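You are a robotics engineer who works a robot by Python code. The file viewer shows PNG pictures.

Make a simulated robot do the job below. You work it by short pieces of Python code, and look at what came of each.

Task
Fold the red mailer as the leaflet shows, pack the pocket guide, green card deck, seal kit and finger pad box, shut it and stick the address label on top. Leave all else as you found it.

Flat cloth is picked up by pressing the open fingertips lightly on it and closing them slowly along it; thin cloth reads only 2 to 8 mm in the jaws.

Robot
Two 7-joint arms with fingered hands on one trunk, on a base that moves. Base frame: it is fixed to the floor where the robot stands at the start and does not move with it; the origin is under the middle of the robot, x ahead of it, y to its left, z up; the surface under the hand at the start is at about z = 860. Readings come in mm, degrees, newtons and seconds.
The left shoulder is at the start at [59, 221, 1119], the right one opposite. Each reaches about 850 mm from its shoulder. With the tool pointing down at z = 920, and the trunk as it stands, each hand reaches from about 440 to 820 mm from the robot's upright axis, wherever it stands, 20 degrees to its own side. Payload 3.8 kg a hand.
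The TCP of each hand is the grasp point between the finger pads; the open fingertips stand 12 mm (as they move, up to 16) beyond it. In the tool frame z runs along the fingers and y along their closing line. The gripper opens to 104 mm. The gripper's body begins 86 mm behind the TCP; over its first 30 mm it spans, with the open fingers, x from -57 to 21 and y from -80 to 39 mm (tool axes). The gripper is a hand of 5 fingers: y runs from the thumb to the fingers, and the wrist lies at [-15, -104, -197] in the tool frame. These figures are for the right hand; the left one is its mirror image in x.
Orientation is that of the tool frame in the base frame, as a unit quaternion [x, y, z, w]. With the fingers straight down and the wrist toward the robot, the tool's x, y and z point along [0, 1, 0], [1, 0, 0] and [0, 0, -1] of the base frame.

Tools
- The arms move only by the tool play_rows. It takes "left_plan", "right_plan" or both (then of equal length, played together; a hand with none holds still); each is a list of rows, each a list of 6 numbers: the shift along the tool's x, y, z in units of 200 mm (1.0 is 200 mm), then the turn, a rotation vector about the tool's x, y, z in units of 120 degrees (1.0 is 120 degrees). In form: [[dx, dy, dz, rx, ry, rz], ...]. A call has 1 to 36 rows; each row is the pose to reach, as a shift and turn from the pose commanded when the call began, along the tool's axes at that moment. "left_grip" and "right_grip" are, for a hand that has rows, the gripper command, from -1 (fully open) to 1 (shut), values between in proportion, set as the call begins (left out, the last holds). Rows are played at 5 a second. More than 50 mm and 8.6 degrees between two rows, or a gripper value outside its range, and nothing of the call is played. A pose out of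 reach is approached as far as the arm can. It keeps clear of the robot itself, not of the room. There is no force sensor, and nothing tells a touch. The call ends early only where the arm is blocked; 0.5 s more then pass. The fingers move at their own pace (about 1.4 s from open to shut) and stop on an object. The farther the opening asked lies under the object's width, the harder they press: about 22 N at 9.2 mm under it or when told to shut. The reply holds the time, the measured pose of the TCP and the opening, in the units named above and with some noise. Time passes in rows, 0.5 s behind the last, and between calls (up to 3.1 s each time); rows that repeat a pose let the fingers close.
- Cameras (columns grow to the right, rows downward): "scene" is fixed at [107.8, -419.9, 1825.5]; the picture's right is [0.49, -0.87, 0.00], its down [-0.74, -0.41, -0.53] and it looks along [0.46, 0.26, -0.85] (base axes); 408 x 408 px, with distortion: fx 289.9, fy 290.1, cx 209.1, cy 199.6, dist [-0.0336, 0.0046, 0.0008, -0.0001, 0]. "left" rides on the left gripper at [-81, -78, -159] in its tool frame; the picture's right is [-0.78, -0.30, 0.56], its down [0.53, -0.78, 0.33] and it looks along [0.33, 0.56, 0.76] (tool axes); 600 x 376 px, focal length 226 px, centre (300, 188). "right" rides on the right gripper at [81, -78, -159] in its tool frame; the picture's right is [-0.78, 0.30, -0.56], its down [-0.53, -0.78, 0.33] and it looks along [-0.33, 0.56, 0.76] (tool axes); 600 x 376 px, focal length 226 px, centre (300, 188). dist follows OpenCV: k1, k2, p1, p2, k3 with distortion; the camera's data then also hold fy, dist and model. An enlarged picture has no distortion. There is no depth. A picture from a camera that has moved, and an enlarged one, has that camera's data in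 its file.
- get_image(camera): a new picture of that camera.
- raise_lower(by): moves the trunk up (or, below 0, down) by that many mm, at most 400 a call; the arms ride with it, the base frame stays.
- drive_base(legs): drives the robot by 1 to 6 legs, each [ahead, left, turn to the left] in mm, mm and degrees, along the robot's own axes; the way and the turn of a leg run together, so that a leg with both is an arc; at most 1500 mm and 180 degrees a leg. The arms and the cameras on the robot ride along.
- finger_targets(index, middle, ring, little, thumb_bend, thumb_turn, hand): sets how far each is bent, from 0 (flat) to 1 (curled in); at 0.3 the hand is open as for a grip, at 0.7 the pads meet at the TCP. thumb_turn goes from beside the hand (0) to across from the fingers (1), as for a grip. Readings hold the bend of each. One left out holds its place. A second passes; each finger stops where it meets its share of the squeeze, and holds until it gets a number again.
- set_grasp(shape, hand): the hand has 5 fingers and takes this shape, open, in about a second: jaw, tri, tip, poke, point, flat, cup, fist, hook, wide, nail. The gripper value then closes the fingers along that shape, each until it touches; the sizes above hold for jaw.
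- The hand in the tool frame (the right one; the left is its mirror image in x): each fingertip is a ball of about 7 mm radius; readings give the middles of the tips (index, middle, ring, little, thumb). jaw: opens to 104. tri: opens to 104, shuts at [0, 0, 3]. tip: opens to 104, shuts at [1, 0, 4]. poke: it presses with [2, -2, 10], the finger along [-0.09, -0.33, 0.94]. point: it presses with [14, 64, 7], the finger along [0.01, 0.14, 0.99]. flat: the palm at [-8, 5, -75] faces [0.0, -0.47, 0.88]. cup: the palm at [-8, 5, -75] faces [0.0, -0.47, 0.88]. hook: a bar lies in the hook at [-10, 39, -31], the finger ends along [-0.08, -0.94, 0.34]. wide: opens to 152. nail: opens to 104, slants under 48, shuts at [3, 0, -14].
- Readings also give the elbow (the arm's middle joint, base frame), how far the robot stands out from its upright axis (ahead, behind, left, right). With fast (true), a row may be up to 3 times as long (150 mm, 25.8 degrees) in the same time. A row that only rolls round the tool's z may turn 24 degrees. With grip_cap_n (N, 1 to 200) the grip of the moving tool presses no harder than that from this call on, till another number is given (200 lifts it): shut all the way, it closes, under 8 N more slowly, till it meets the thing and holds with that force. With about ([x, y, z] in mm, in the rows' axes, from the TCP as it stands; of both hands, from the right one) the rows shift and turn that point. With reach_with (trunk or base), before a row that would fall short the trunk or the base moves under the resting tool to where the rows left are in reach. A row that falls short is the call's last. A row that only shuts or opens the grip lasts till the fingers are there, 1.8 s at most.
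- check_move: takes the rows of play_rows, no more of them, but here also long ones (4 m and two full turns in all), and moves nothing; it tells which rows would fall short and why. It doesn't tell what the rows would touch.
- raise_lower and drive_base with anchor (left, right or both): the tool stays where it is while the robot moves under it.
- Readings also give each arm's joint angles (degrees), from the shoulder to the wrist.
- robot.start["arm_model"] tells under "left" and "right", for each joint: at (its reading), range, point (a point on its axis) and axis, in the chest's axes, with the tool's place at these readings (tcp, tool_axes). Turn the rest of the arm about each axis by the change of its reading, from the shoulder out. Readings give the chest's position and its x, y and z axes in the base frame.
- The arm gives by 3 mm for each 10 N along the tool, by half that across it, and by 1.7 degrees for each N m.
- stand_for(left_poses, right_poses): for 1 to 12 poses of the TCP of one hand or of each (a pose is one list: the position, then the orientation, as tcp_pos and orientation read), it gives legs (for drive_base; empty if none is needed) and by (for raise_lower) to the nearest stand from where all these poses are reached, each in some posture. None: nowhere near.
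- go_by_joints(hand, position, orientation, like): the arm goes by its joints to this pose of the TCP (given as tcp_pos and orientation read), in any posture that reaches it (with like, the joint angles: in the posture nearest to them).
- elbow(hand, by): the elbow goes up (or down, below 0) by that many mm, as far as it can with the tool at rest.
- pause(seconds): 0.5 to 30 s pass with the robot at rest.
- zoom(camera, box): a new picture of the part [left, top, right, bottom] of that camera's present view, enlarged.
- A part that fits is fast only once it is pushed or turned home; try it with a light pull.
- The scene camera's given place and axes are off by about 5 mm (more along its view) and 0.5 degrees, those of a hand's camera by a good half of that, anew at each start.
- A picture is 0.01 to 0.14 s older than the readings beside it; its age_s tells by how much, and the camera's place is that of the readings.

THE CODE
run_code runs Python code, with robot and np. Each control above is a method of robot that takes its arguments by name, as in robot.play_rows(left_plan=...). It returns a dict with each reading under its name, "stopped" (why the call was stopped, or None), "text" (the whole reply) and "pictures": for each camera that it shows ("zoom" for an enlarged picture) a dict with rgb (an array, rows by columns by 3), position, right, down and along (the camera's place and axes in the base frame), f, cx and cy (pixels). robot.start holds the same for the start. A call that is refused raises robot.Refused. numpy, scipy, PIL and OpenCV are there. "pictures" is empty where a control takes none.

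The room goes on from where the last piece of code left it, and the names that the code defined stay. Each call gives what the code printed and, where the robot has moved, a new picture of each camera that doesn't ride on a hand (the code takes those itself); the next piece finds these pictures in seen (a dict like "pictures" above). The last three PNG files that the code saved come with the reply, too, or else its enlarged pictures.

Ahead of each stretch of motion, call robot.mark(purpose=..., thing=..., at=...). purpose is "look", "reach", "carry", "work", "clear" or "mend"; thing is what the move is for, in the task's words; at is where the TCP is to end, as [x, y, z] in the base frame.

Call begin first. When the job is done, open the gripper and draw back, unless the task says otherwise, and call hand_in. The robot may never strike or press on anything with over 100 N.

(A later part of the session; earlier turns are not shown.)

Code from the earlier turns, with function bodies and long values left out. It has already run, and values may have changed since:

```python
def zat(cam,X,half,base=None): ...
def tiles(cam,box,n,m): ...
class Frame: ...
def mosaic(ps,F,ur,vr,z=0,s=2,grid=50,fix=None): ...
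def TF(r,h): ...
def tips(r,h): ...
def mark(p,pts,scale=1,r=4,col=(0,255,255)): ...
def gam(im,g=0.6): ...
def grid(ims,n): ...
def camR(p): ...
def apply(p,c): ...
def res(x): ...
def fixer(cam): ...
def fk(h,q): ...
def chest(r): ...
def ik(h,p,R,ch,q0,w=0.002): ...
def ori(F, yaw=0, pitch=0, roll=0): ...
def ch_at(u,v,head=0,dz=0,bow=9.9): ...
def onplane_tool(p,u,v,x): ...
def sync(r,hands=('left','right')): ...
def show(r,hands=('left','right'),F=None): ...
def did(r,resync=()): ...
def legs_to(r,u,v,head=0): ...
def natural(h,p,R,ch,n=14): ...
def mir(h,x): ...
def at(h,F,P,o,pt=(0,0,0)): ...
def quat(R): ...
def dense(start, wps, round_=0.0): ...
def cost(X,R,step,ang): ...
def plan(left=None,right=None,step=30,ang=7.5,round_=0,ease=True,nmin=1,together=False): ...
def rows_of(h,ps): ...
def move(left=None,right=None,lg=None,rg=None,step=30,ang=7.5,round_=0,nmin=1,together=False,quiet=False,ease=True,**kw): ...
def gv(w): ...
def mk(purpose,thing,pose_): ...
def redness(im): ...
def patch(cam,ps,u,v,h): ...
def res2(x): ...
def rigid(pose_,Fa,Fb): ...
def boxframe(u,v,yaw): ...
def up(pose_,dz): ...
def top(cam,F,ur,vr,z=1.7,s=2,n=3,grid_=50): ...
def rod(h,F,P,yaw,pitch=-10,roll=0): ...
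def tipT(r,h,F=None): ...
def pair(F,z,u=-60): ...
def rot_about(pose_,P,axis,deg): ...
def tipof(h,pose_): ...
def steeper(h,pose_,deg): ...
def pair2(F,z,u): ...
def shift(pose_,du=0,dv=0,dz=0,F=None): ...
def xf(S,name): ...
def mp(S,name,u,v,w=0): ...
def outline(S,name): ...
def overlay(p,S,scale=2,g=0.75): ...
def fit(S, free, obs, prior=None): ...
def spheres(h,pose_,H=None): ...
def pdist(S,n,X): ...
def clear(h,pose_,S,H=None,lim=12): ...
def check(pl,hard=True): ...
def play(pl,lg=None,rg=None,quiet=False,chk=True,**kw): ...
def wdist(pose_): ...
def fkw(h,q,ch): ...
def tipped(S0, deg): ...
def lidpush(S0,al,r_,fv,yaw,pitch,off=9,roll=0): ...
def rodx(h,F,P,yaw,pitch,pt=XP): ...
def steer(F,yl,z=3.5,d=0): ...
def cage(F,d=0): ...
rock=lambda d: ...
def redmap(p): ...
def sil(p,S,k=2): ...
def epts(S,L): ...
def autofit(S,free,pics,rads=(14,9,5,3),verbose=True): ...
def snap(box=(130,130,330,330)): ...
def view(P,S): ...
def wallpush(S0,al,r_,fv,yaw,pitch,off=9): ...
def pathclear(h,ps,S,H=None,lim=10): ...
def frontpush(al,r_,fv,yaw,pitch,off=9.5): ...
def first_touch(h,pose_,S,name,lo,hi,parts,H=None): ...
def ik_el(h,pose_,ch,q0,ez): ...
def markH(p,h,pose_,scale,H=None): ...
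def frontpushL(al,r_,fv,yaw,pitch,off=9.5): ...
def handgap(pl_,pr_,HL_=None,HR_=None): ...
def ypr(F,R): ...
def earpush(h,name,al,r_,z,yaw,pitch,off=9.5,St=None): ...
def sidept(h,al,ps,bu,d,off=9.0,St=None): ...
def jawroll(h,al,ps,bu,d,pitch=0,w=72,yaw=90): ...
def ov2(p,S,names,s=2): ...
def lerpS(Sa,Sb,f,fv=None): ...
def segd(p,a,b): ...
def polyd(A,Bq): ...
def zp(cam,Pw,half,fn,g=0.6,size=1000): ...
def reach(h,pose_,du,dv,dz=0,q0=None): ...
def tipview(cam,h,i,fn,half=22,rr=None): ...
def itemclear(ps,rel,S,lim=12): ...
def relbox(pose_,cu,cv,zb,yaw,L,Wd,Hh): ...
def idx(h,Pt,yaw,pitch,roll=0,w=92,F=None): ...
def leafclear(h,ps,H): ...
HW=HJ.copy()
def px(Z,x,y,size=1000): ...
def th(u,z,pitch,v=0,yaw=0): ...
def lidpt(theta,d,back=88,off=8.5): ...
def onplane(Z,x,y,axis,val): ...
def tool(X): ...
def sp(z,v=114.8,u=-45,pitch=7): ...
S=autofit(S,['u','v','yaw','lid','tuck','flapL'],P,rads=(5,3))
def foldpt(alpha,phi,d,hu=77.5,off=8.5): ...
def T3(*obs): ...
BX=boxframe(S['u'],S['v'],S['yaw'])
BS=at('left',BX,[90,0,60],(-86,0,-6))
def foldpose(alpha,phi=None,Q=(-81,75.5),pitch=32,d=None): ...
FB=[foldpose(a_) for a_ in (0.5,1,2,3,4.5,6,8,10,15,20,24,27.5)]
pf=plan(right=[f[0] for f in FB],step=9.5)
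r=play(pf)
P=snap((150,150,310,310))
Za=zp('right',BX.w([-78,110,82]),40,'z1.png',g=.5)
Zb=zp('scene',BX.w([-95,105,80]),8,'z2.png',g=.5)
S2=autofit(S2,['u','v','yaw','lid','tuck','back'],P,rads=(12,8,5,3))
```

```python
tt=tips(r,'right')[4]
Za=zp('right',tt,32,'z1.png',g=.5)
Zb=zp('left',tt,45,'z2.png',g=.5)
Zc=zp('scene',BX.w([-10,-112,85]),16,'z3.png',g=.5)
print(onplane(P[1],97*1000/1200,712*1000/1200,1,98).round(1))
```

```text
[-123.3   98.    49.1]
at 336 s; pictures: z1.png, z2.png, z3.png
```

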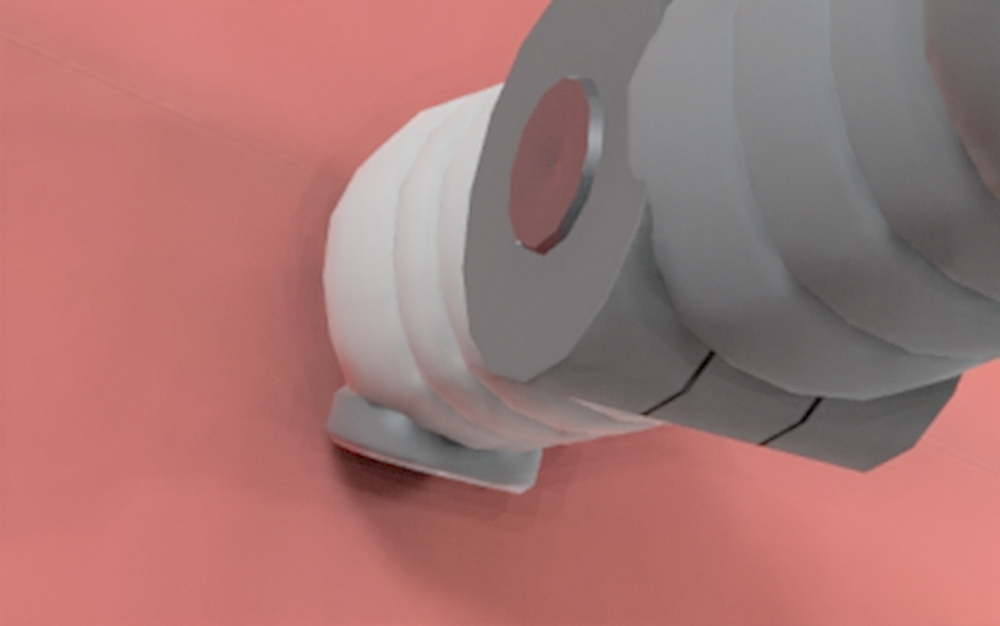

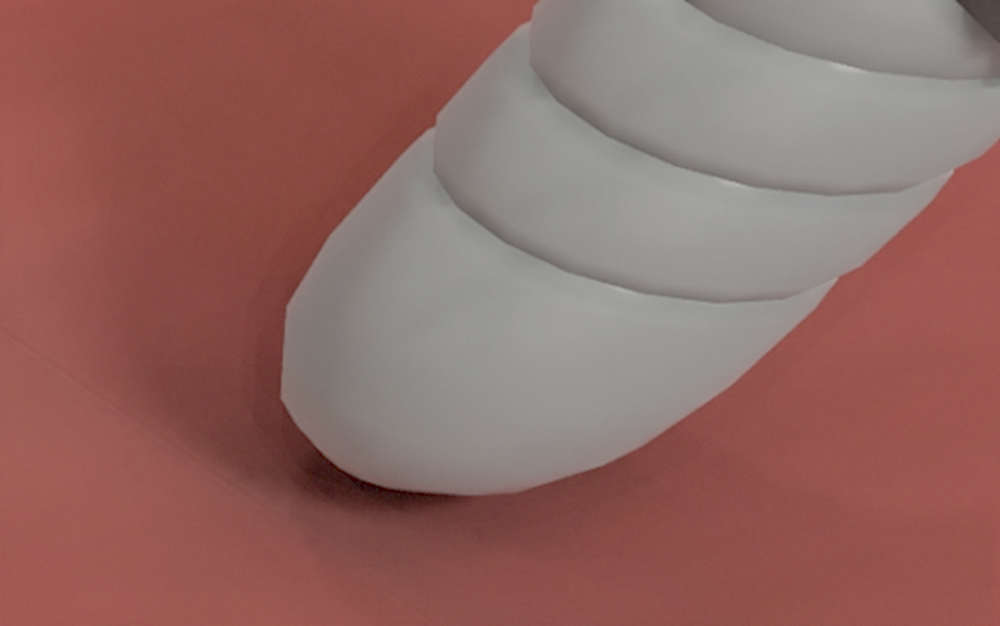

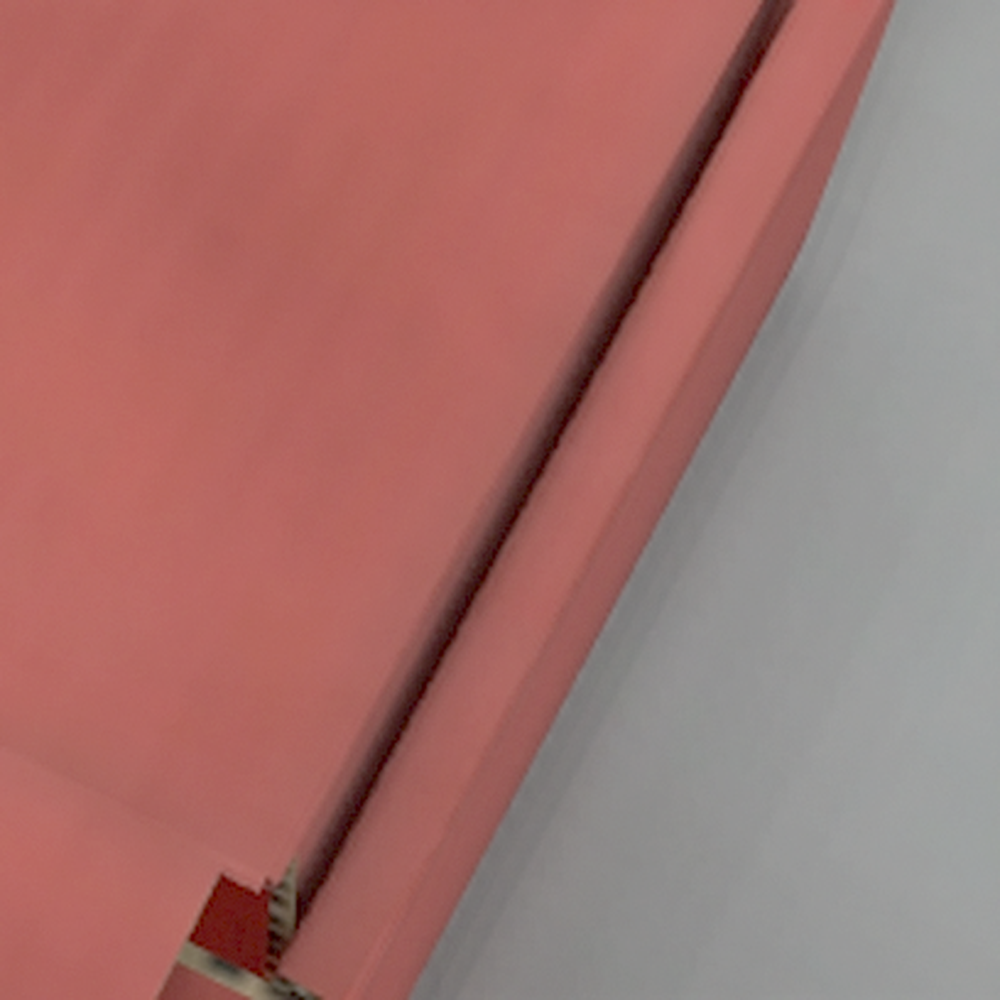

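```python
S.update(u=209.0,v=-10.5,yaw=16.7,front=91,back=90.5); BX=boxframe(S['u'],S['v'],S['yaw'])
H104=HW.copy(); 
for i,k in zip(range(0,15),[6,5.5,3.5,1.5,0]*3): H104[i,1]+=k
H104[17:20,1]-=[6,5,3]
THB=(-1.4,-59.8,2.5)
HU=76.0
def fp(alpha,phi,d,pitch,off=8.7):
    a,f=np.radians([alpha,phi]); C=np.array([HU-152.5*np.cos(a),77+152.5*np.sin(a)])
    t=C+d*np.array([-np.cos(f),-np.sin(f)])+off*np.array([-np.sin(f),np.cos(f)])
    return th(t[0],t[1],pitch)
KB=[(7,18,30,32),(4,22,52,32),(1,28,60,33),(1,42,60,36),(1,55,60,39),(1.5,66,60,41),(2.5,76,59.5,42)]
SB=[fp(*k) for k in KB]
KC=[(6,77.5,59.5,41),(12,78,59.5,38),(18,77.5,59.5,35),(23,76,59.5,33),(27,75,59.5,32)]
SC=[fp(*k) for k in KC]
print(check(plan(right=SB+SC,step=12),hard=False))
for k,p_ in zip(KB+KC,SB+SC):
    Sx=dict(S); Sx.update(lid=89.5-k[0],tuck=k[0]+k[1])
    print(k,BX.l(p_[0]+p_[1]@np.array(THB)).round(1),clear('right',p_,Sx,H104,lim=16),handgap(BS,p_,HW,H104))
print('now',BX.l(tips(r,'right')[4]).round(1))
```

```text
True
(7, 18, 30, 32) [-106.6    0.    94.6] {'tuck': (0.2, 17)} 63.0
(4, 22, 52, 32) [-127.6    0.    76.2] {'tuck': (0.2, 17)} 82.0
(1, 28, 60, 33) [-133.5   -0.    59.2] {'tuck': (0.2, 17)} 96.0
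(1, 42, 60, 36) [-126.9   -0.    46. ] {'tuck': (0.2, 17)} 100.0
(1, 55, 60, 39) [-118.    -0.    35.5] {'tuck': (0.2, 17)} 96.0
(1.5, 66, 60, 41) [-108.8   -0.    29.7] {'tuck': (0.2, 17)} 90.0
(2.5, 76, 59.5, 42) [-99.2   0.   28. ] {'front': (13.8, 17), 'tuck': (0.2, 17)} 82.0
(6, 77.5, 59.5, 41) [-97.    0.   36.7] {'front': (11.8, 17), 'tuck': (0.2, 17)} 77.0
(12, 78, 59.5, 38) [-94.    0.   52.3] {'front': (9.1, 17), 'tuck': (0.2, 17)} 68.0
(18, 77.5, 59.5, 35) [-90.4  -0.   67.9] {'front': (5.9, 17), 'tuck': (0.3, 17)} 60.0
(23, 76, 59.5, 33) [-87.2  -0.   81. ] {'front': (6.8, 17), 'tuck': (0.3, 17)} 55.0
(27, 75, 59.5, 32) [-83.7  -0.   91. ] {'front': (10.7, 17), 'tuck': (0.3, 17)} 51.0
now [-81.5   1.1 104.2]
at 336 s; pictures: scene
```

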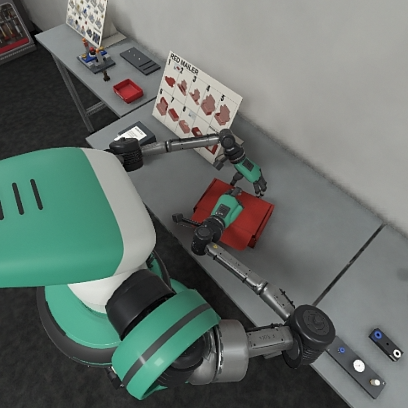

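```python
KB=[(7,18,28,32),(4,22,49,32),(1,28,56,33),(1,42,57,36),(1,55,57.5,39),(1.5,66,58,41),(2.5,76,58,42)]
SB=[fp(*k) for k in KB]
mk('mend','lid tuck',SB[-1])
r=move(right=SB,step=13,rg=-1)
print(BX.l(tips(r,'right'))[[0,4]].round(1),r['right_fingertips'][4],BX.l(tips(r,'left'))[[0,4]].round(1))
P=snap((150,150,310,310))
S2=dict(S); S2.update(lid=87,tuck=78.5)
view(P,S2)
```

```text
t 338.3 stopped None
left tcp [294.3  16.5  63.1] lag [-0.2  1.   3.1] rot [-0.1  0.2  0.1] w 90.1 q [ 59.  28. -58.  73.  85. -66. -37.]
right tcp [151.  -24.7  74.9] lag [-3.9  0.6  3.5] rot [-0.3  1.6  0.2] w 101.3 q [  60.   37. -108.  126.  -34.  -80.  100.]
[[ -13.9   12.5  108.7]
 [-108.7    1.1   33.5]] [-1.9, -64.2, -0.2] [[ 88.6 -52.9  60.6]
 [ 87.4  54.9  60.5]]
at 338 s; pictures: scene, z1.png, z2.png, z3.png
```

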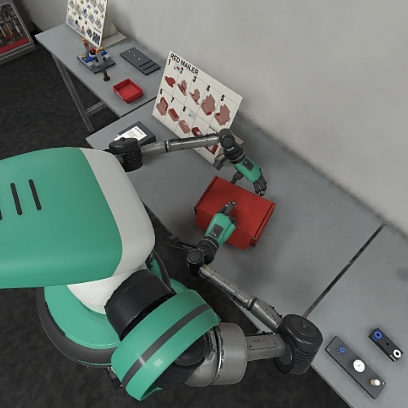

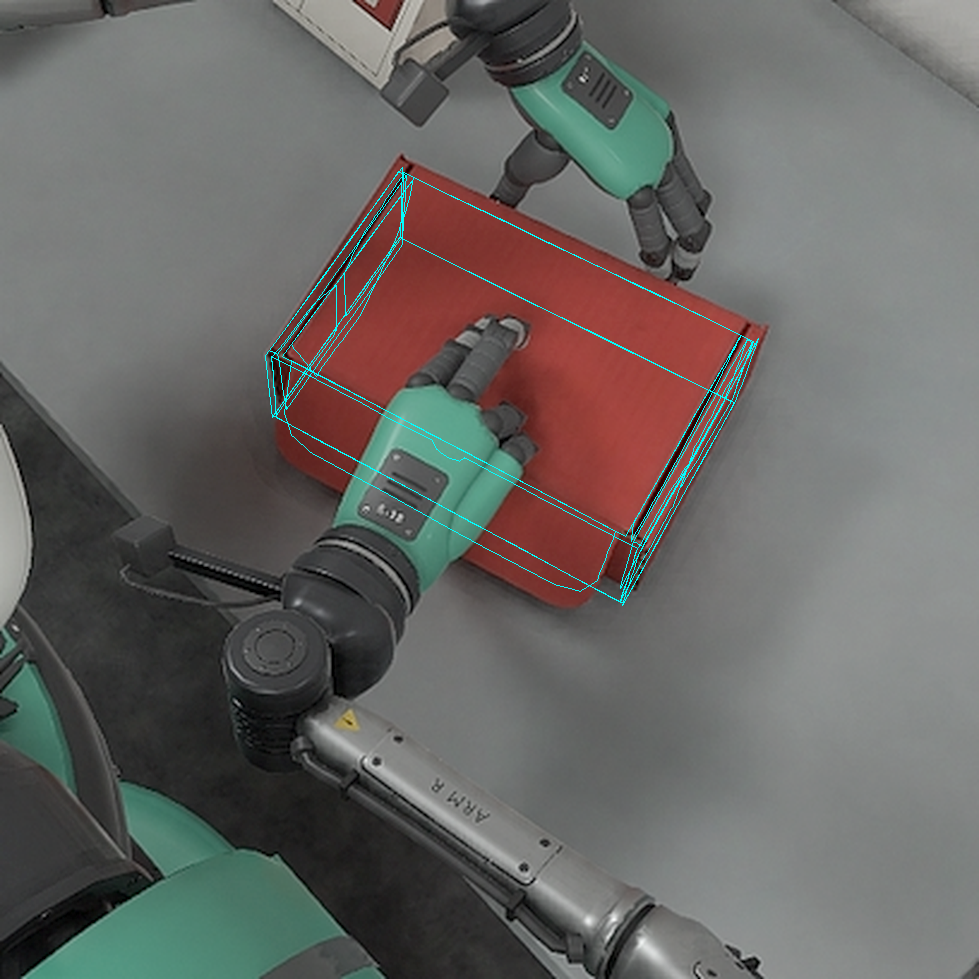

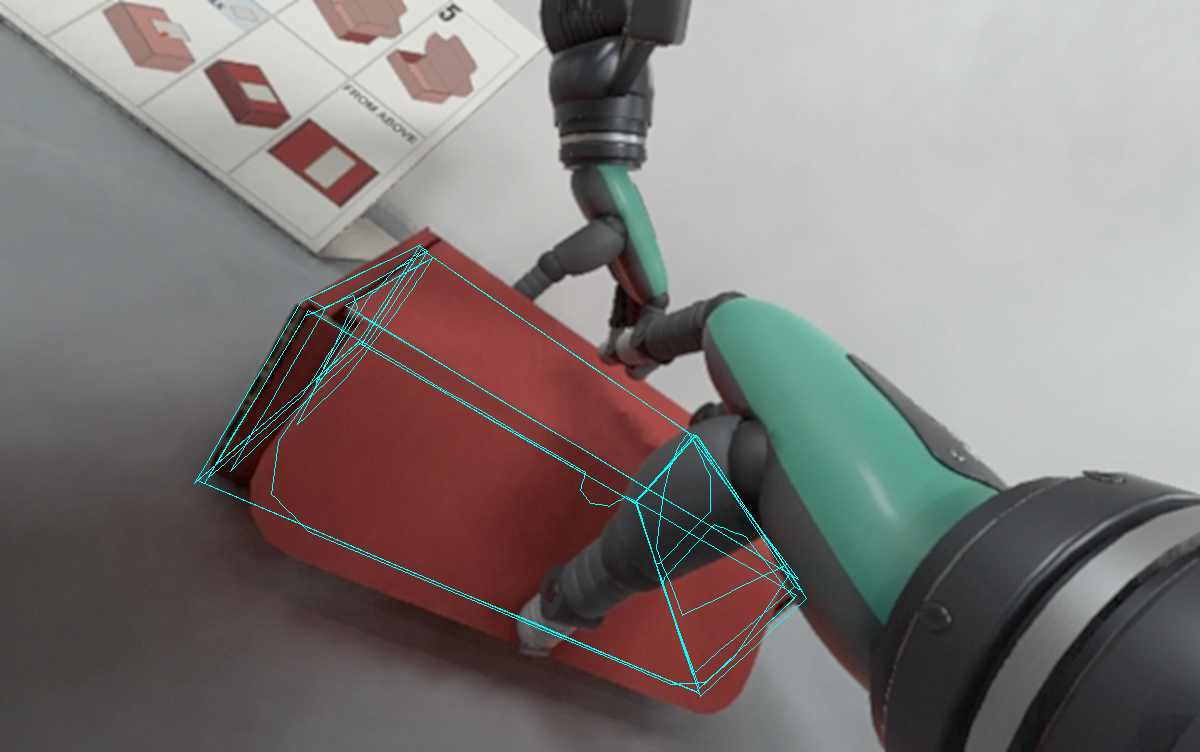

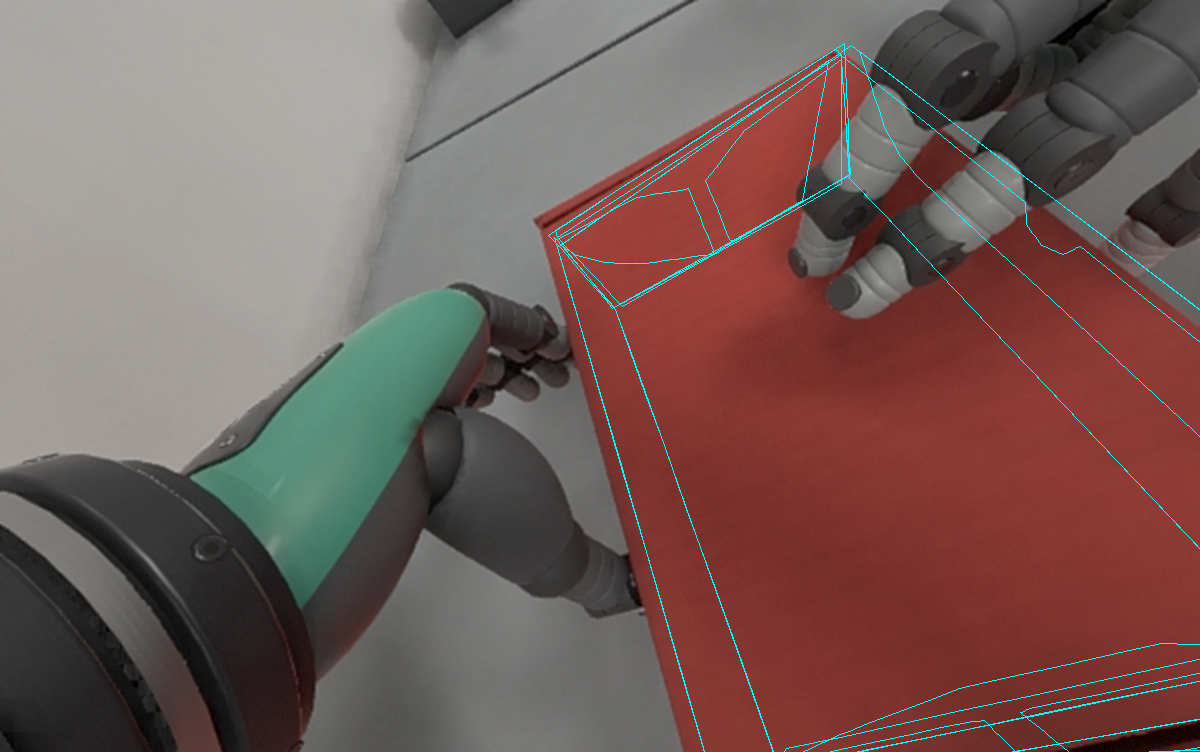

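```python
Za=zp('right',BX.w([-80,108,76]),32,'z1.png',g=.45)
Zb=zp('scene',BX.w([-85,108,66]),8,'z2.png',g=.5)
Zc=zp('scene',BX.w([-85,-108,60]),8,'z3.png',g=.5)
```

```text
at 338 s; pictures: z1.png, z2.png, z3.png
```

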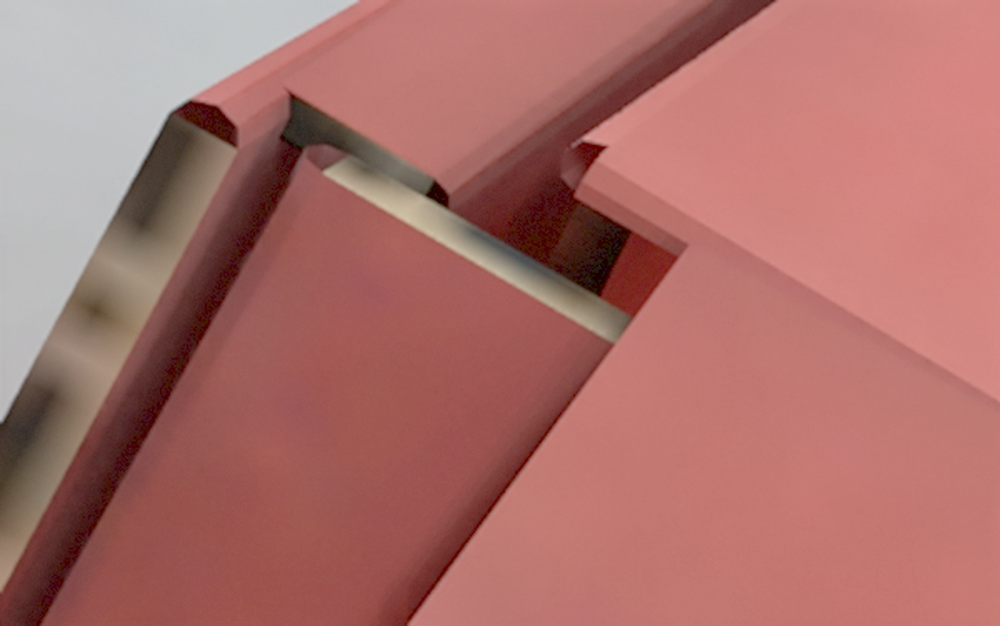

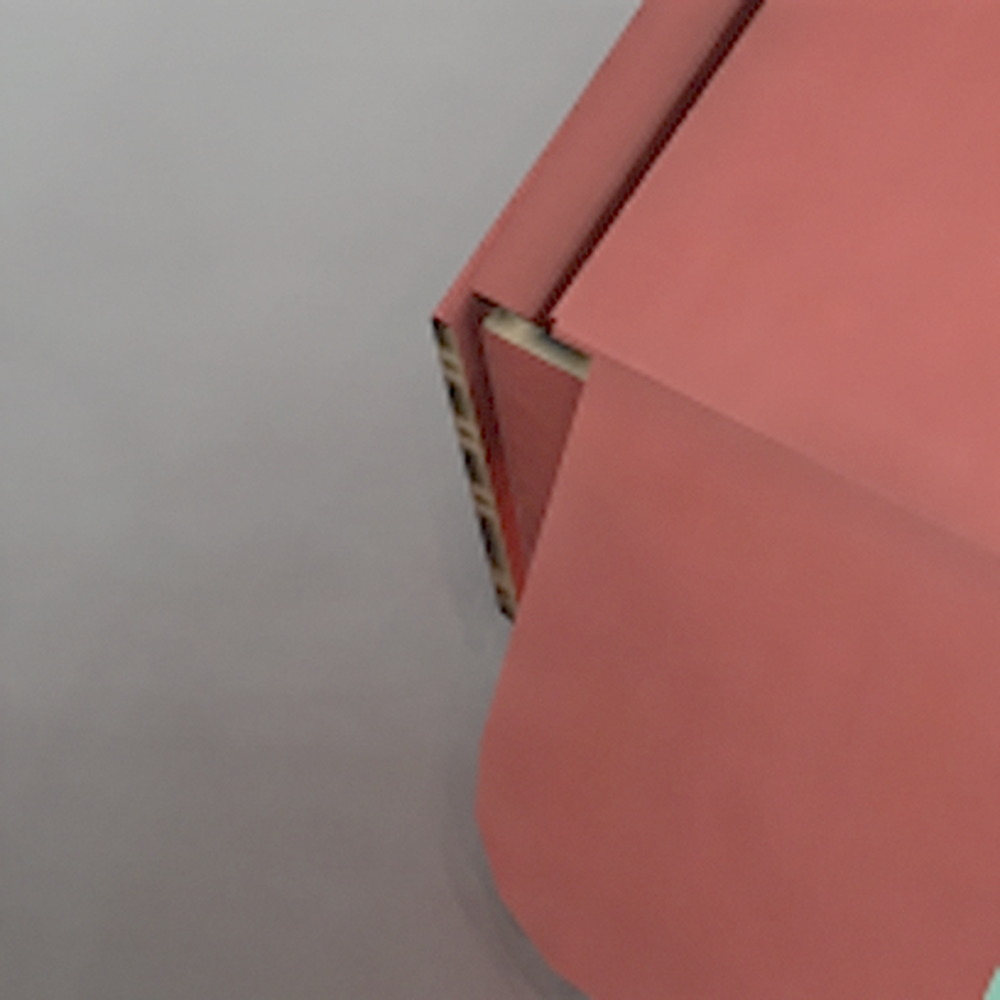

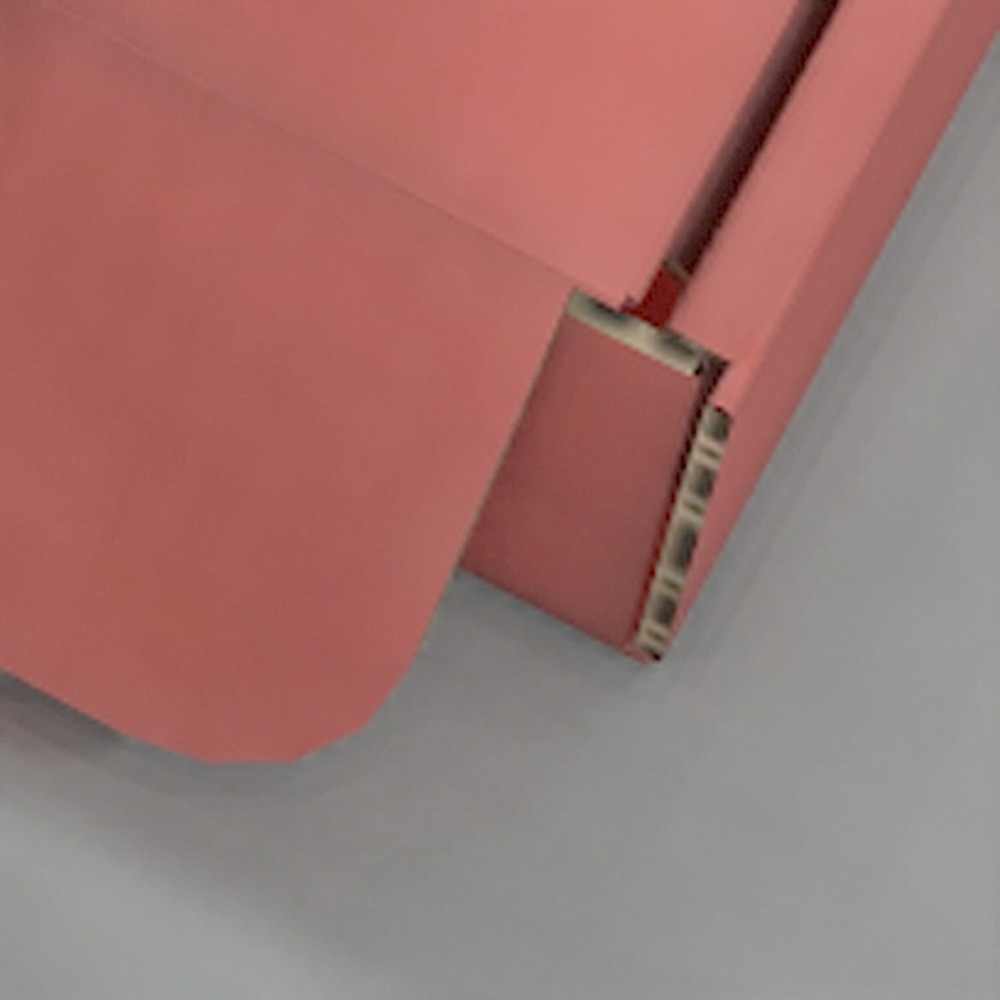

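```python
print('crease',T3((Za,692,236),(Zb,594,354)))
print('front wall outer top corner',T3((Za,323,173),(Zb,481,321)))
print('spine outer corner',T3((Za,287,90),(Zb,472,292)))
print('side wall top corner',T3((Za,175,110),(Zb,433,319)))
print('bottom corner',onplane(Zb,505,615,2,1).round(1),onplane(Zc,652,660,2,1).round(1))
print('tuck shoulder L',T3((P[1],252*1000/1200,478*1000/1200),(Zb,486,735)))
print('tuck corner L',T3((P[1],250*1000/1200,517*1000/1200),(Zb,477,820)))
print('back corner L',T3((P[1],427*1000/1200,229*1000/1200),(P[0],402*1000/979,156*1000/979)))
print('back corner R',T3((P[2],534*1000/1200,219*1000/1200),(P[0],768*1000/979,326*1000/979)))
Zd=zp('right',tips(r,'right')[4],32,'z1.png',g=.45)
```

```text
crease (array([-72.9, 104.5,  79.8]), array([0.2, 0.2]))
front wall outer top corner (array([-72.7, 117.4,  74. ]), array([0.2, 0.2]))
spine outer corner (array([-71.1, 119.9,  75.4]), array([0.3, 0.3]))
side wall top corner (array([-74.9, 122. ,  74. ]), array([0.3, 0.3]))
bottom corner [-67.  122.4   1. ] [ -66.1 -122.3    1. ]
tuck shoulder L (array([-90.5, 106.6,  24.9]), array([2.2, 2.2]))
tuck corner L (array([-98.4, 101.8,  20.5]), array([4.2, 4.2]))
back corner L (array([ 79.5, 121.7,  88.1]), array([0.5, 0.5]))
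back corner R (array([  80.2, -122.4,   90.1]), array([0.8, 0.8]))
at 338 s; pictures: z1.png
```

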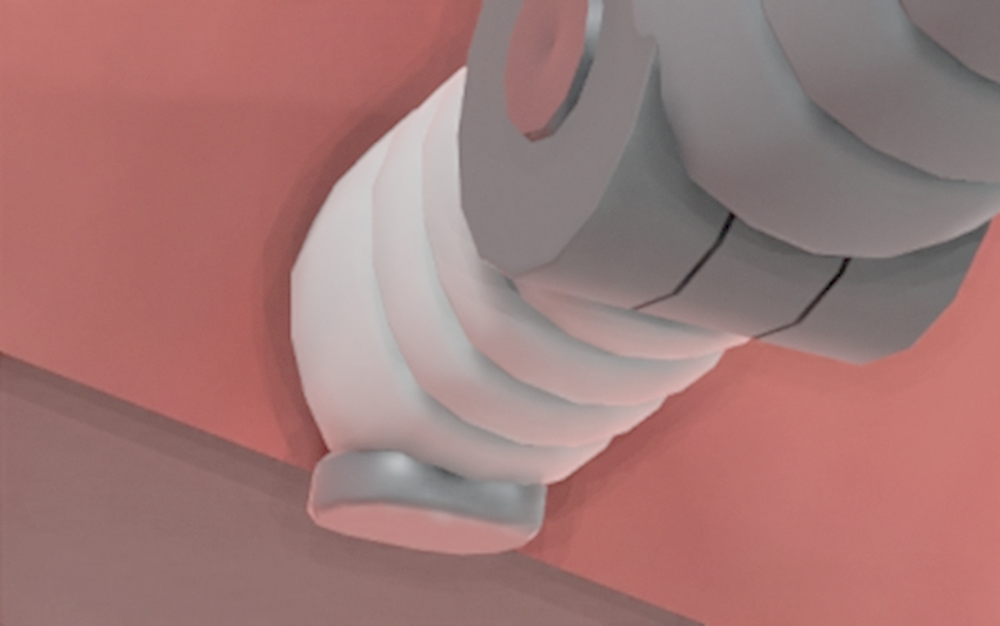

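```python
KU=[(1.5,64,58,40),(1,52,58,37),(1,38,58,33),(5,28,58,29),(13,18,59,25),(20,10,62,22)]
SU=[fp(*k) for k in KU]+[th(-148,132,20),th(-152,124,20)]
pu=plan(right=SU,step=15,round_=6)
print(len(pu['right']),check(pu,hard=False))
PUSH=[th(-140,122,20),th(-110,105,25),th(-78,87,32)]
print(check(plan(right=SU+PUSH,step=15),hard=False))
for k,p_ in zip(KU,SU):
    Sx=dict(S); Sx.update(lid=89.5-k[0],tuck=k[0]+k[1])
    print(k,BX.l(p_[0]+p_[1]@np.array(THB)).round(1),clear('right',p_,Sx,H104,lim=14))
```

```text
9 True
True
(1.5, 64, 58, 40) [-109.7    0.    32.7] {'tuck': (0.2, 17)}
(1, 52, 58, 37) [-119.     0.    39.3] {'tuck': (0.2, 17)}
(1, 38, 58, 33) [-127.5   -0.    50.8] {'tuck': (0.2, 17)}
(5, 28, 58, 29) [-131.2    0.    70.7] {'tuck': (0.2, 17)}
(13, 18, 59, 25) [-131.4   -0.   101.3] {'tuck': (0.2, 17)}
(20, 10, 62, 22) [-129.9    0.   127. ] {'tuck': (0.2, 17)}
at 338 s; pictures: scene
```

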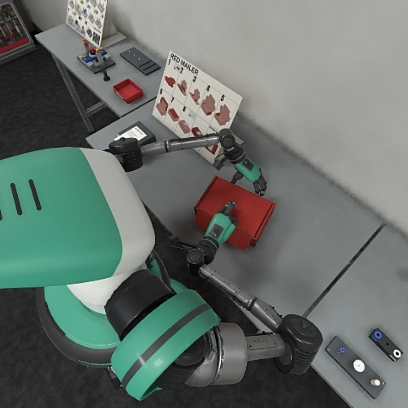

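```python
pu=plan(right=SU,step=13,round_=6)
mk('mend','lid tuck',SU[-1])
r=play(pu)
print(BX.l(tips(r,'right'))[[0,4]].round(1),r['right_fingertips'][4],BX.l(tips(r,'left'))[[0,4]].round(1))
P=snap((150,150,310,310))
S2=dict(S); S2.update(lid=68,tuck=30,back=89)
S2=autofit(S2,['u','v','yaw','lid','tuck','back','front'],P,rads=(16,10,6,3)); view(P,S2); print(S2)
```

```text
t 341.0 stopped None
left tcp [293.   16.4  61.1] lag [-1.6  0.8  1.1] rot [-0.1  0.2  0.1] w 92.2 q [ 59.  29. -58.  74.  84. -66. -36.]
right tcp [117.4 -37.5 145.1] lag [ 1.4 -0.6 -1.7] rot [-0.2 -0.2 -0.1] w 103.0 q [ 71.  39. -94. 141.   9. -88.  85.]
[[ -40.9    9.8  160.9]
 [-151.    -0.   122.1]] [-0.4, -60.1, 2.5] [[ 85.2 -52.8  58.1]
 [ 83.6  55.6  57.7]]
n 372 med 0.71 {'u': (207.4, 0.2), 'v': (-8.7, 0.2), 'yaw': (18.2, 0.1), 'lid': (71.6, 0.3), 'tuck': (31.8, 1.8), 'back': (89.4, 0.2), 'front': (172.6, 1.8)}
{'u': 207.4, 'v': -8.7, 'yaw': 18.2, 'back': 89.4, 'lid': 71.6, 'tuck': 31.8, 'flapR': 92, 'flapL': 92.2, 'earBR': 91, 'earBL': 90, 'front': 172.6, 'sideR': 90, 'sideL': 90, 'tilt': 0, 'z': 0, 'roll': 0, 'earFL': 90, 'innerL': 180, 'earFR': 90, 'innerR': 180}
at 341 s; pictures: scene, z1.png, z2.png, z3.png
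```

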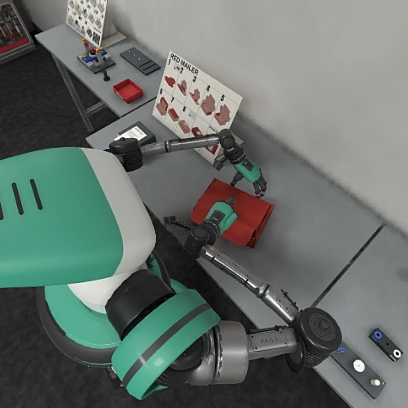

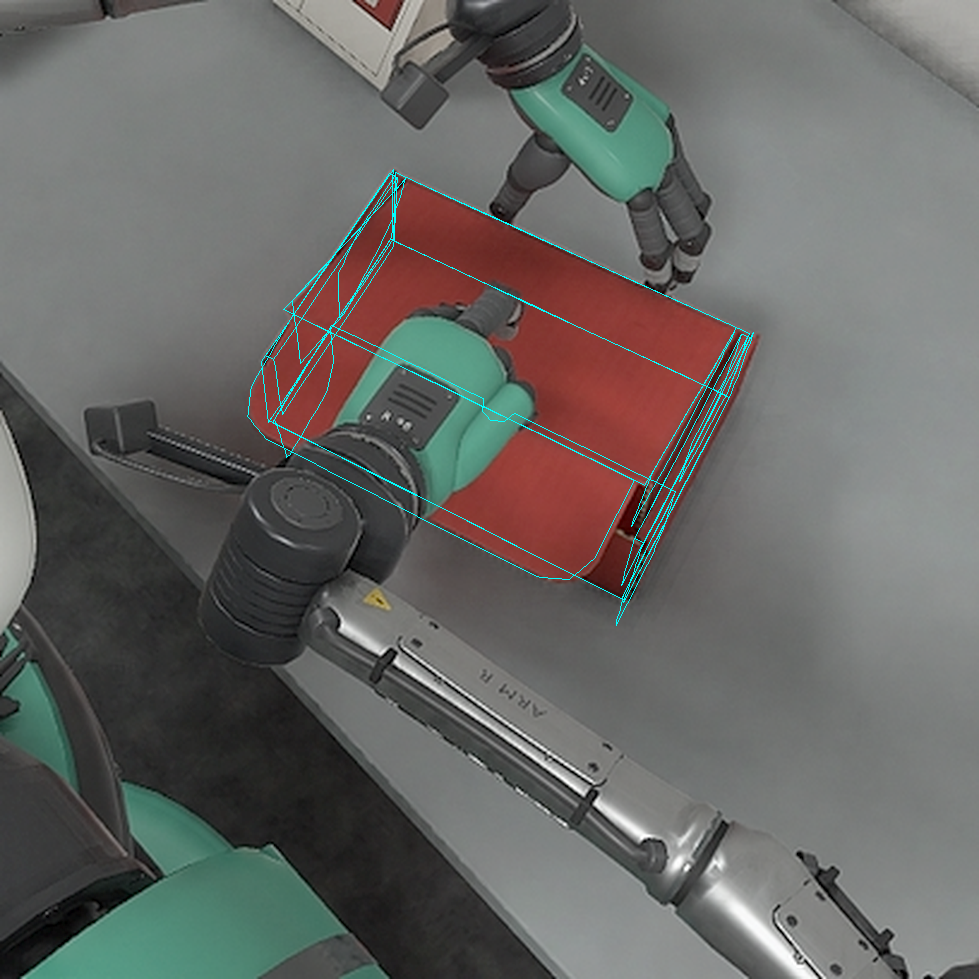

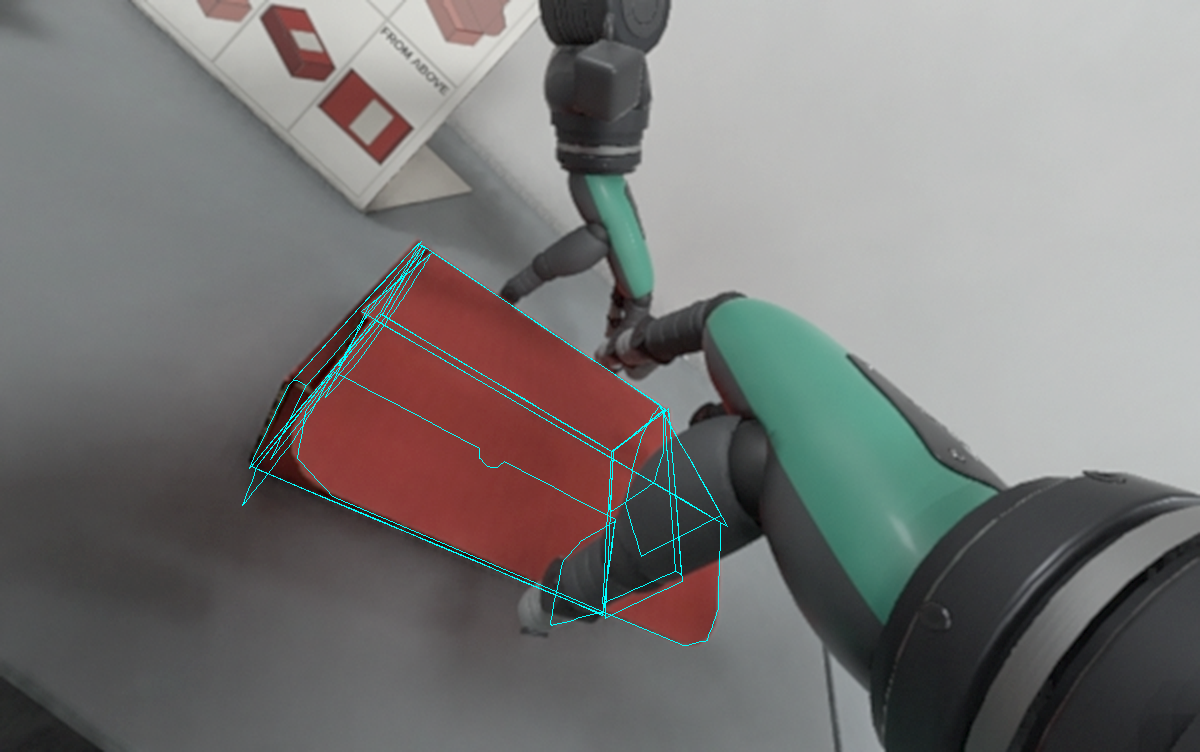

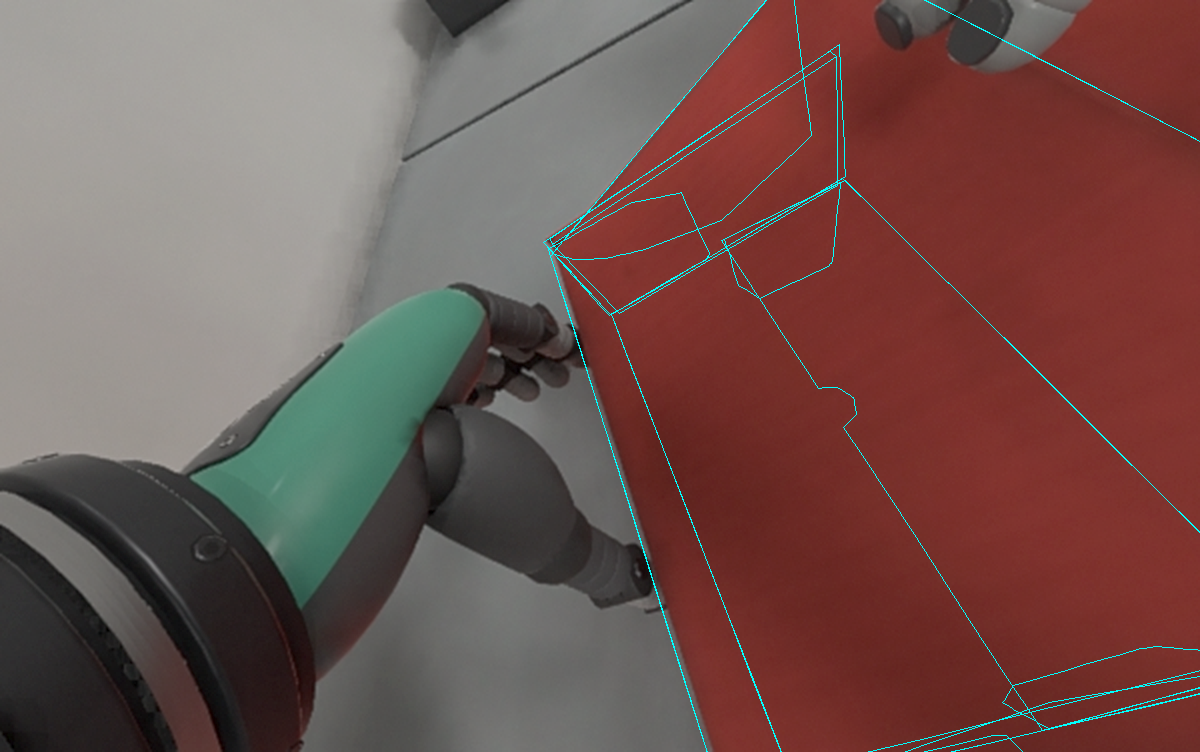

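```python
Za=zp('right',BX.w([-134,85,112]),45,'z1.png',g=.5)
Zb=zp('scene',BX.w([-125,92,112]),8,'z2.png',g=.5)
Zc=zp('scene',BX.w([-110,-100,100]),17,'z3.png',g=.5)
```

```text
at 341 s; pictures: z1.png, z2.png, z3.png
```

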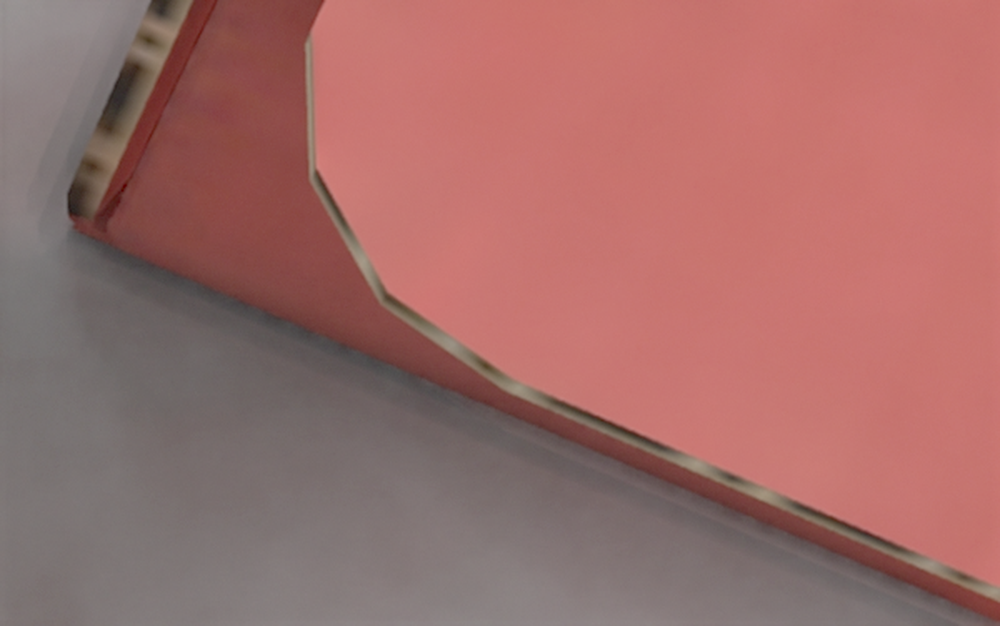

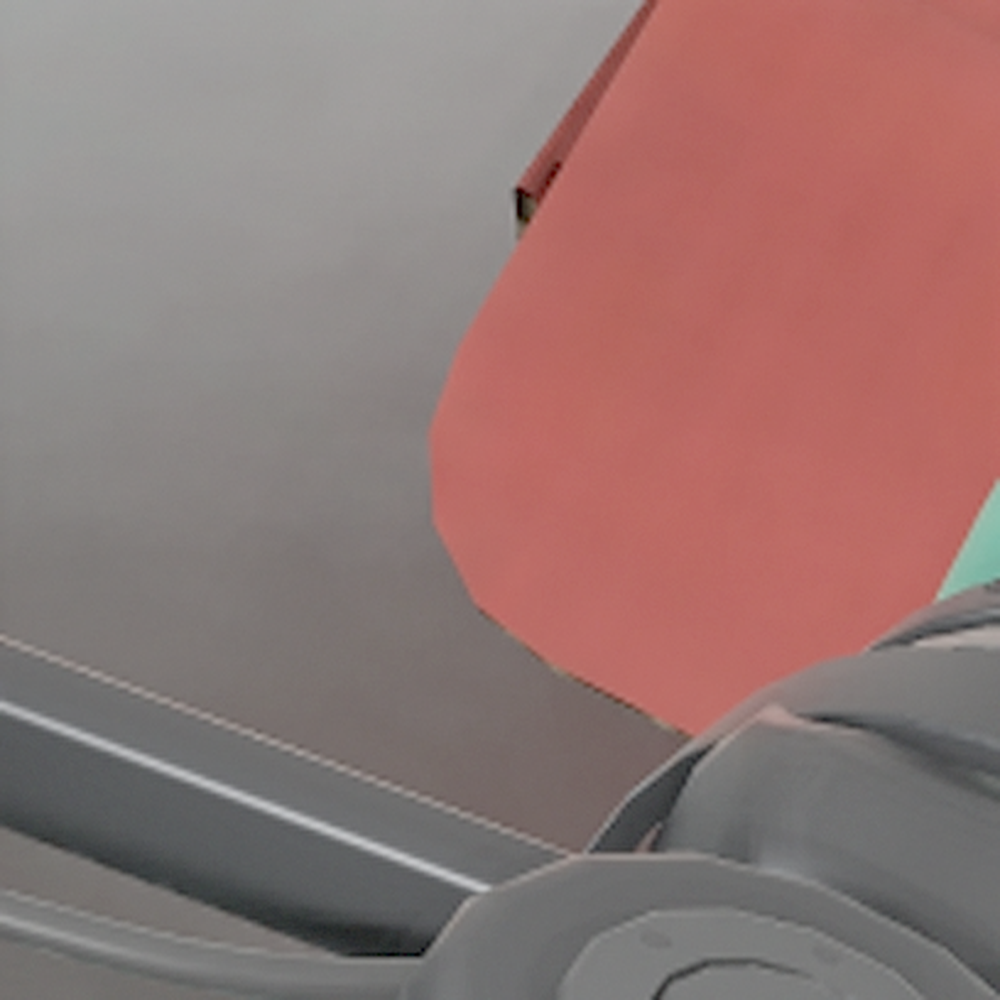

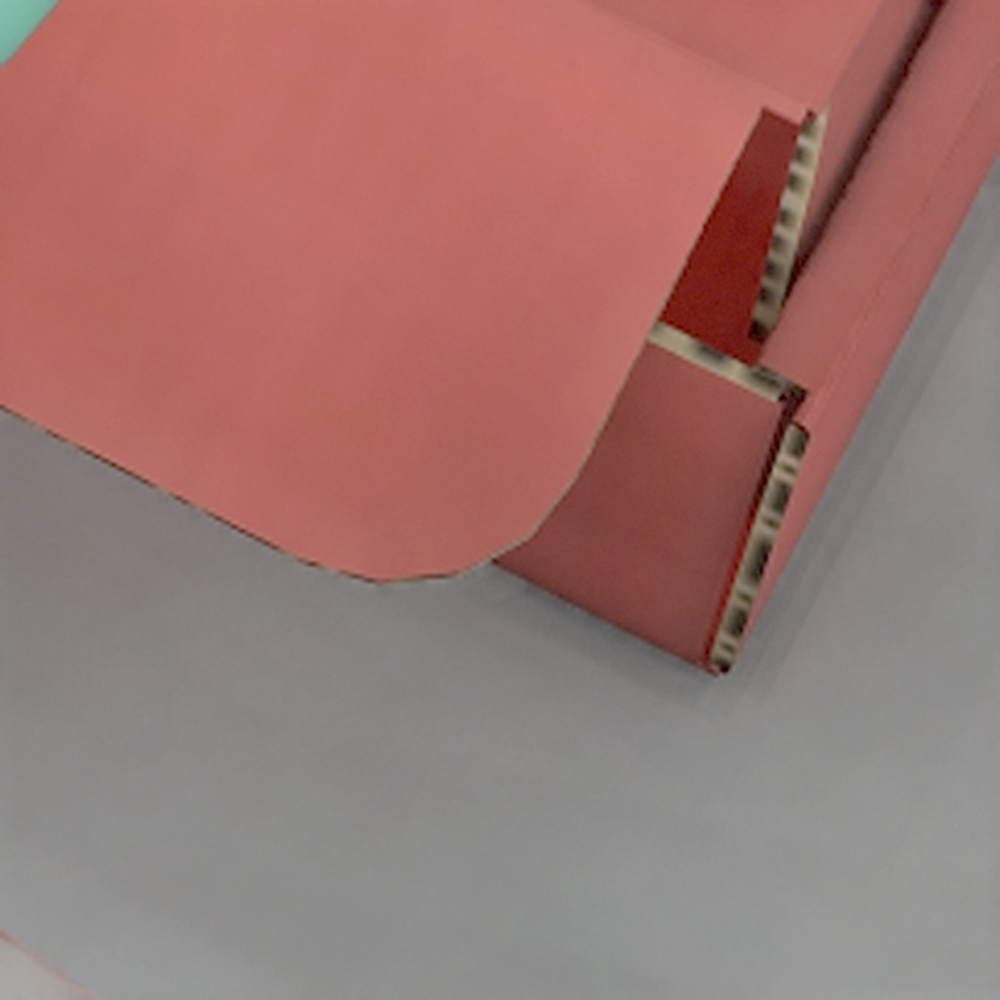

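```python
print('tip c1',T3((Za,386,291),(Zb,473,601)))
print('tip c2',T3((Za,316,169),(Zb,433,523)))
print('tip c3',T3((Za,311,40),(Zb,429,437)))
print('tip c0',T3((Za,506,374),(Zb,546,661)))
print('bottom corners',onplane(Za,75,228,2,1).round(1),onplane(Zc,718,674,2,1).round(1))
print('side wall top L',onplane(Zb,516,189,2,77).round(1),'front top R',onplane(Zc,775,402,2,74.5).round(1),'spine R',onplane(Zc,808,394,2,77).round(1))
print('crease R',onplane(Zc,762,108,1,-104.3).round(1))
for z in (108,112,116): print(z,onplane(Za,506,374,2,z).round(1),onplane(Za,1000,590,2,z).round(1),onplane(Zc,0,403,2,z).round(1),onplane(Zc,313,565,2,z).round(1))
print(BX.l(Za['position']).round())
```

```text
tip c1 (array([-131.4,   91.2,  104.3]), array([0.1, 0.1]))
tip c2 (array([-126.7,   98.5,  105. ]), array([0.2, 0.2]))
tip c3 (array([-119.9,  103.3,  106.3]), array([0.3, 0.3]))
tip c0 (array([-132.5,   82.7,  103.1]), array([0.2, 0.2]))
bottom corners [-80.5 121.5   1. ] [ -73.7 -122.2    1. ]
side wall top L [-80.9 120.7  77. ] front top R [ -72.3 -118.5   74.5] spine R [ -70.6 -121.5   77. ]
crease R [ -56.1 -104.3  106.9]
108 [-135.    82.8  108. ] [-134.4   50.1  108. ] [-131.2  -48.8  108. ] [-130.5  -87.   108. ]
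112 [-137.2   82.8  112. ] [-136.6   51.   112. ] [-132.9  -49.5  112. ] [-132.1  -87.5  112. ]
116 [-139.4   82.8  116. ] [-138.8   51.8  116. ] [-134.5  -50.2  116. ] [-133.8  -88.   116. ]
[-223.   84.  268.]
at 341 s; pictures: none, as the robot has not moved
```

```python
Zd=zp('right',BX.w([-128,-88,108]),32,'z1.png',g=.5)
Ze=zp('right',BX.w([-68,106,126]),32,'z2.png',g=.5)
Zf=zp('scene',BX.w([-68,106,126]),8,'z3.png',g=.5)
```

```text
at 341 s; pictures: z1.png, z2.png, z3.png
```

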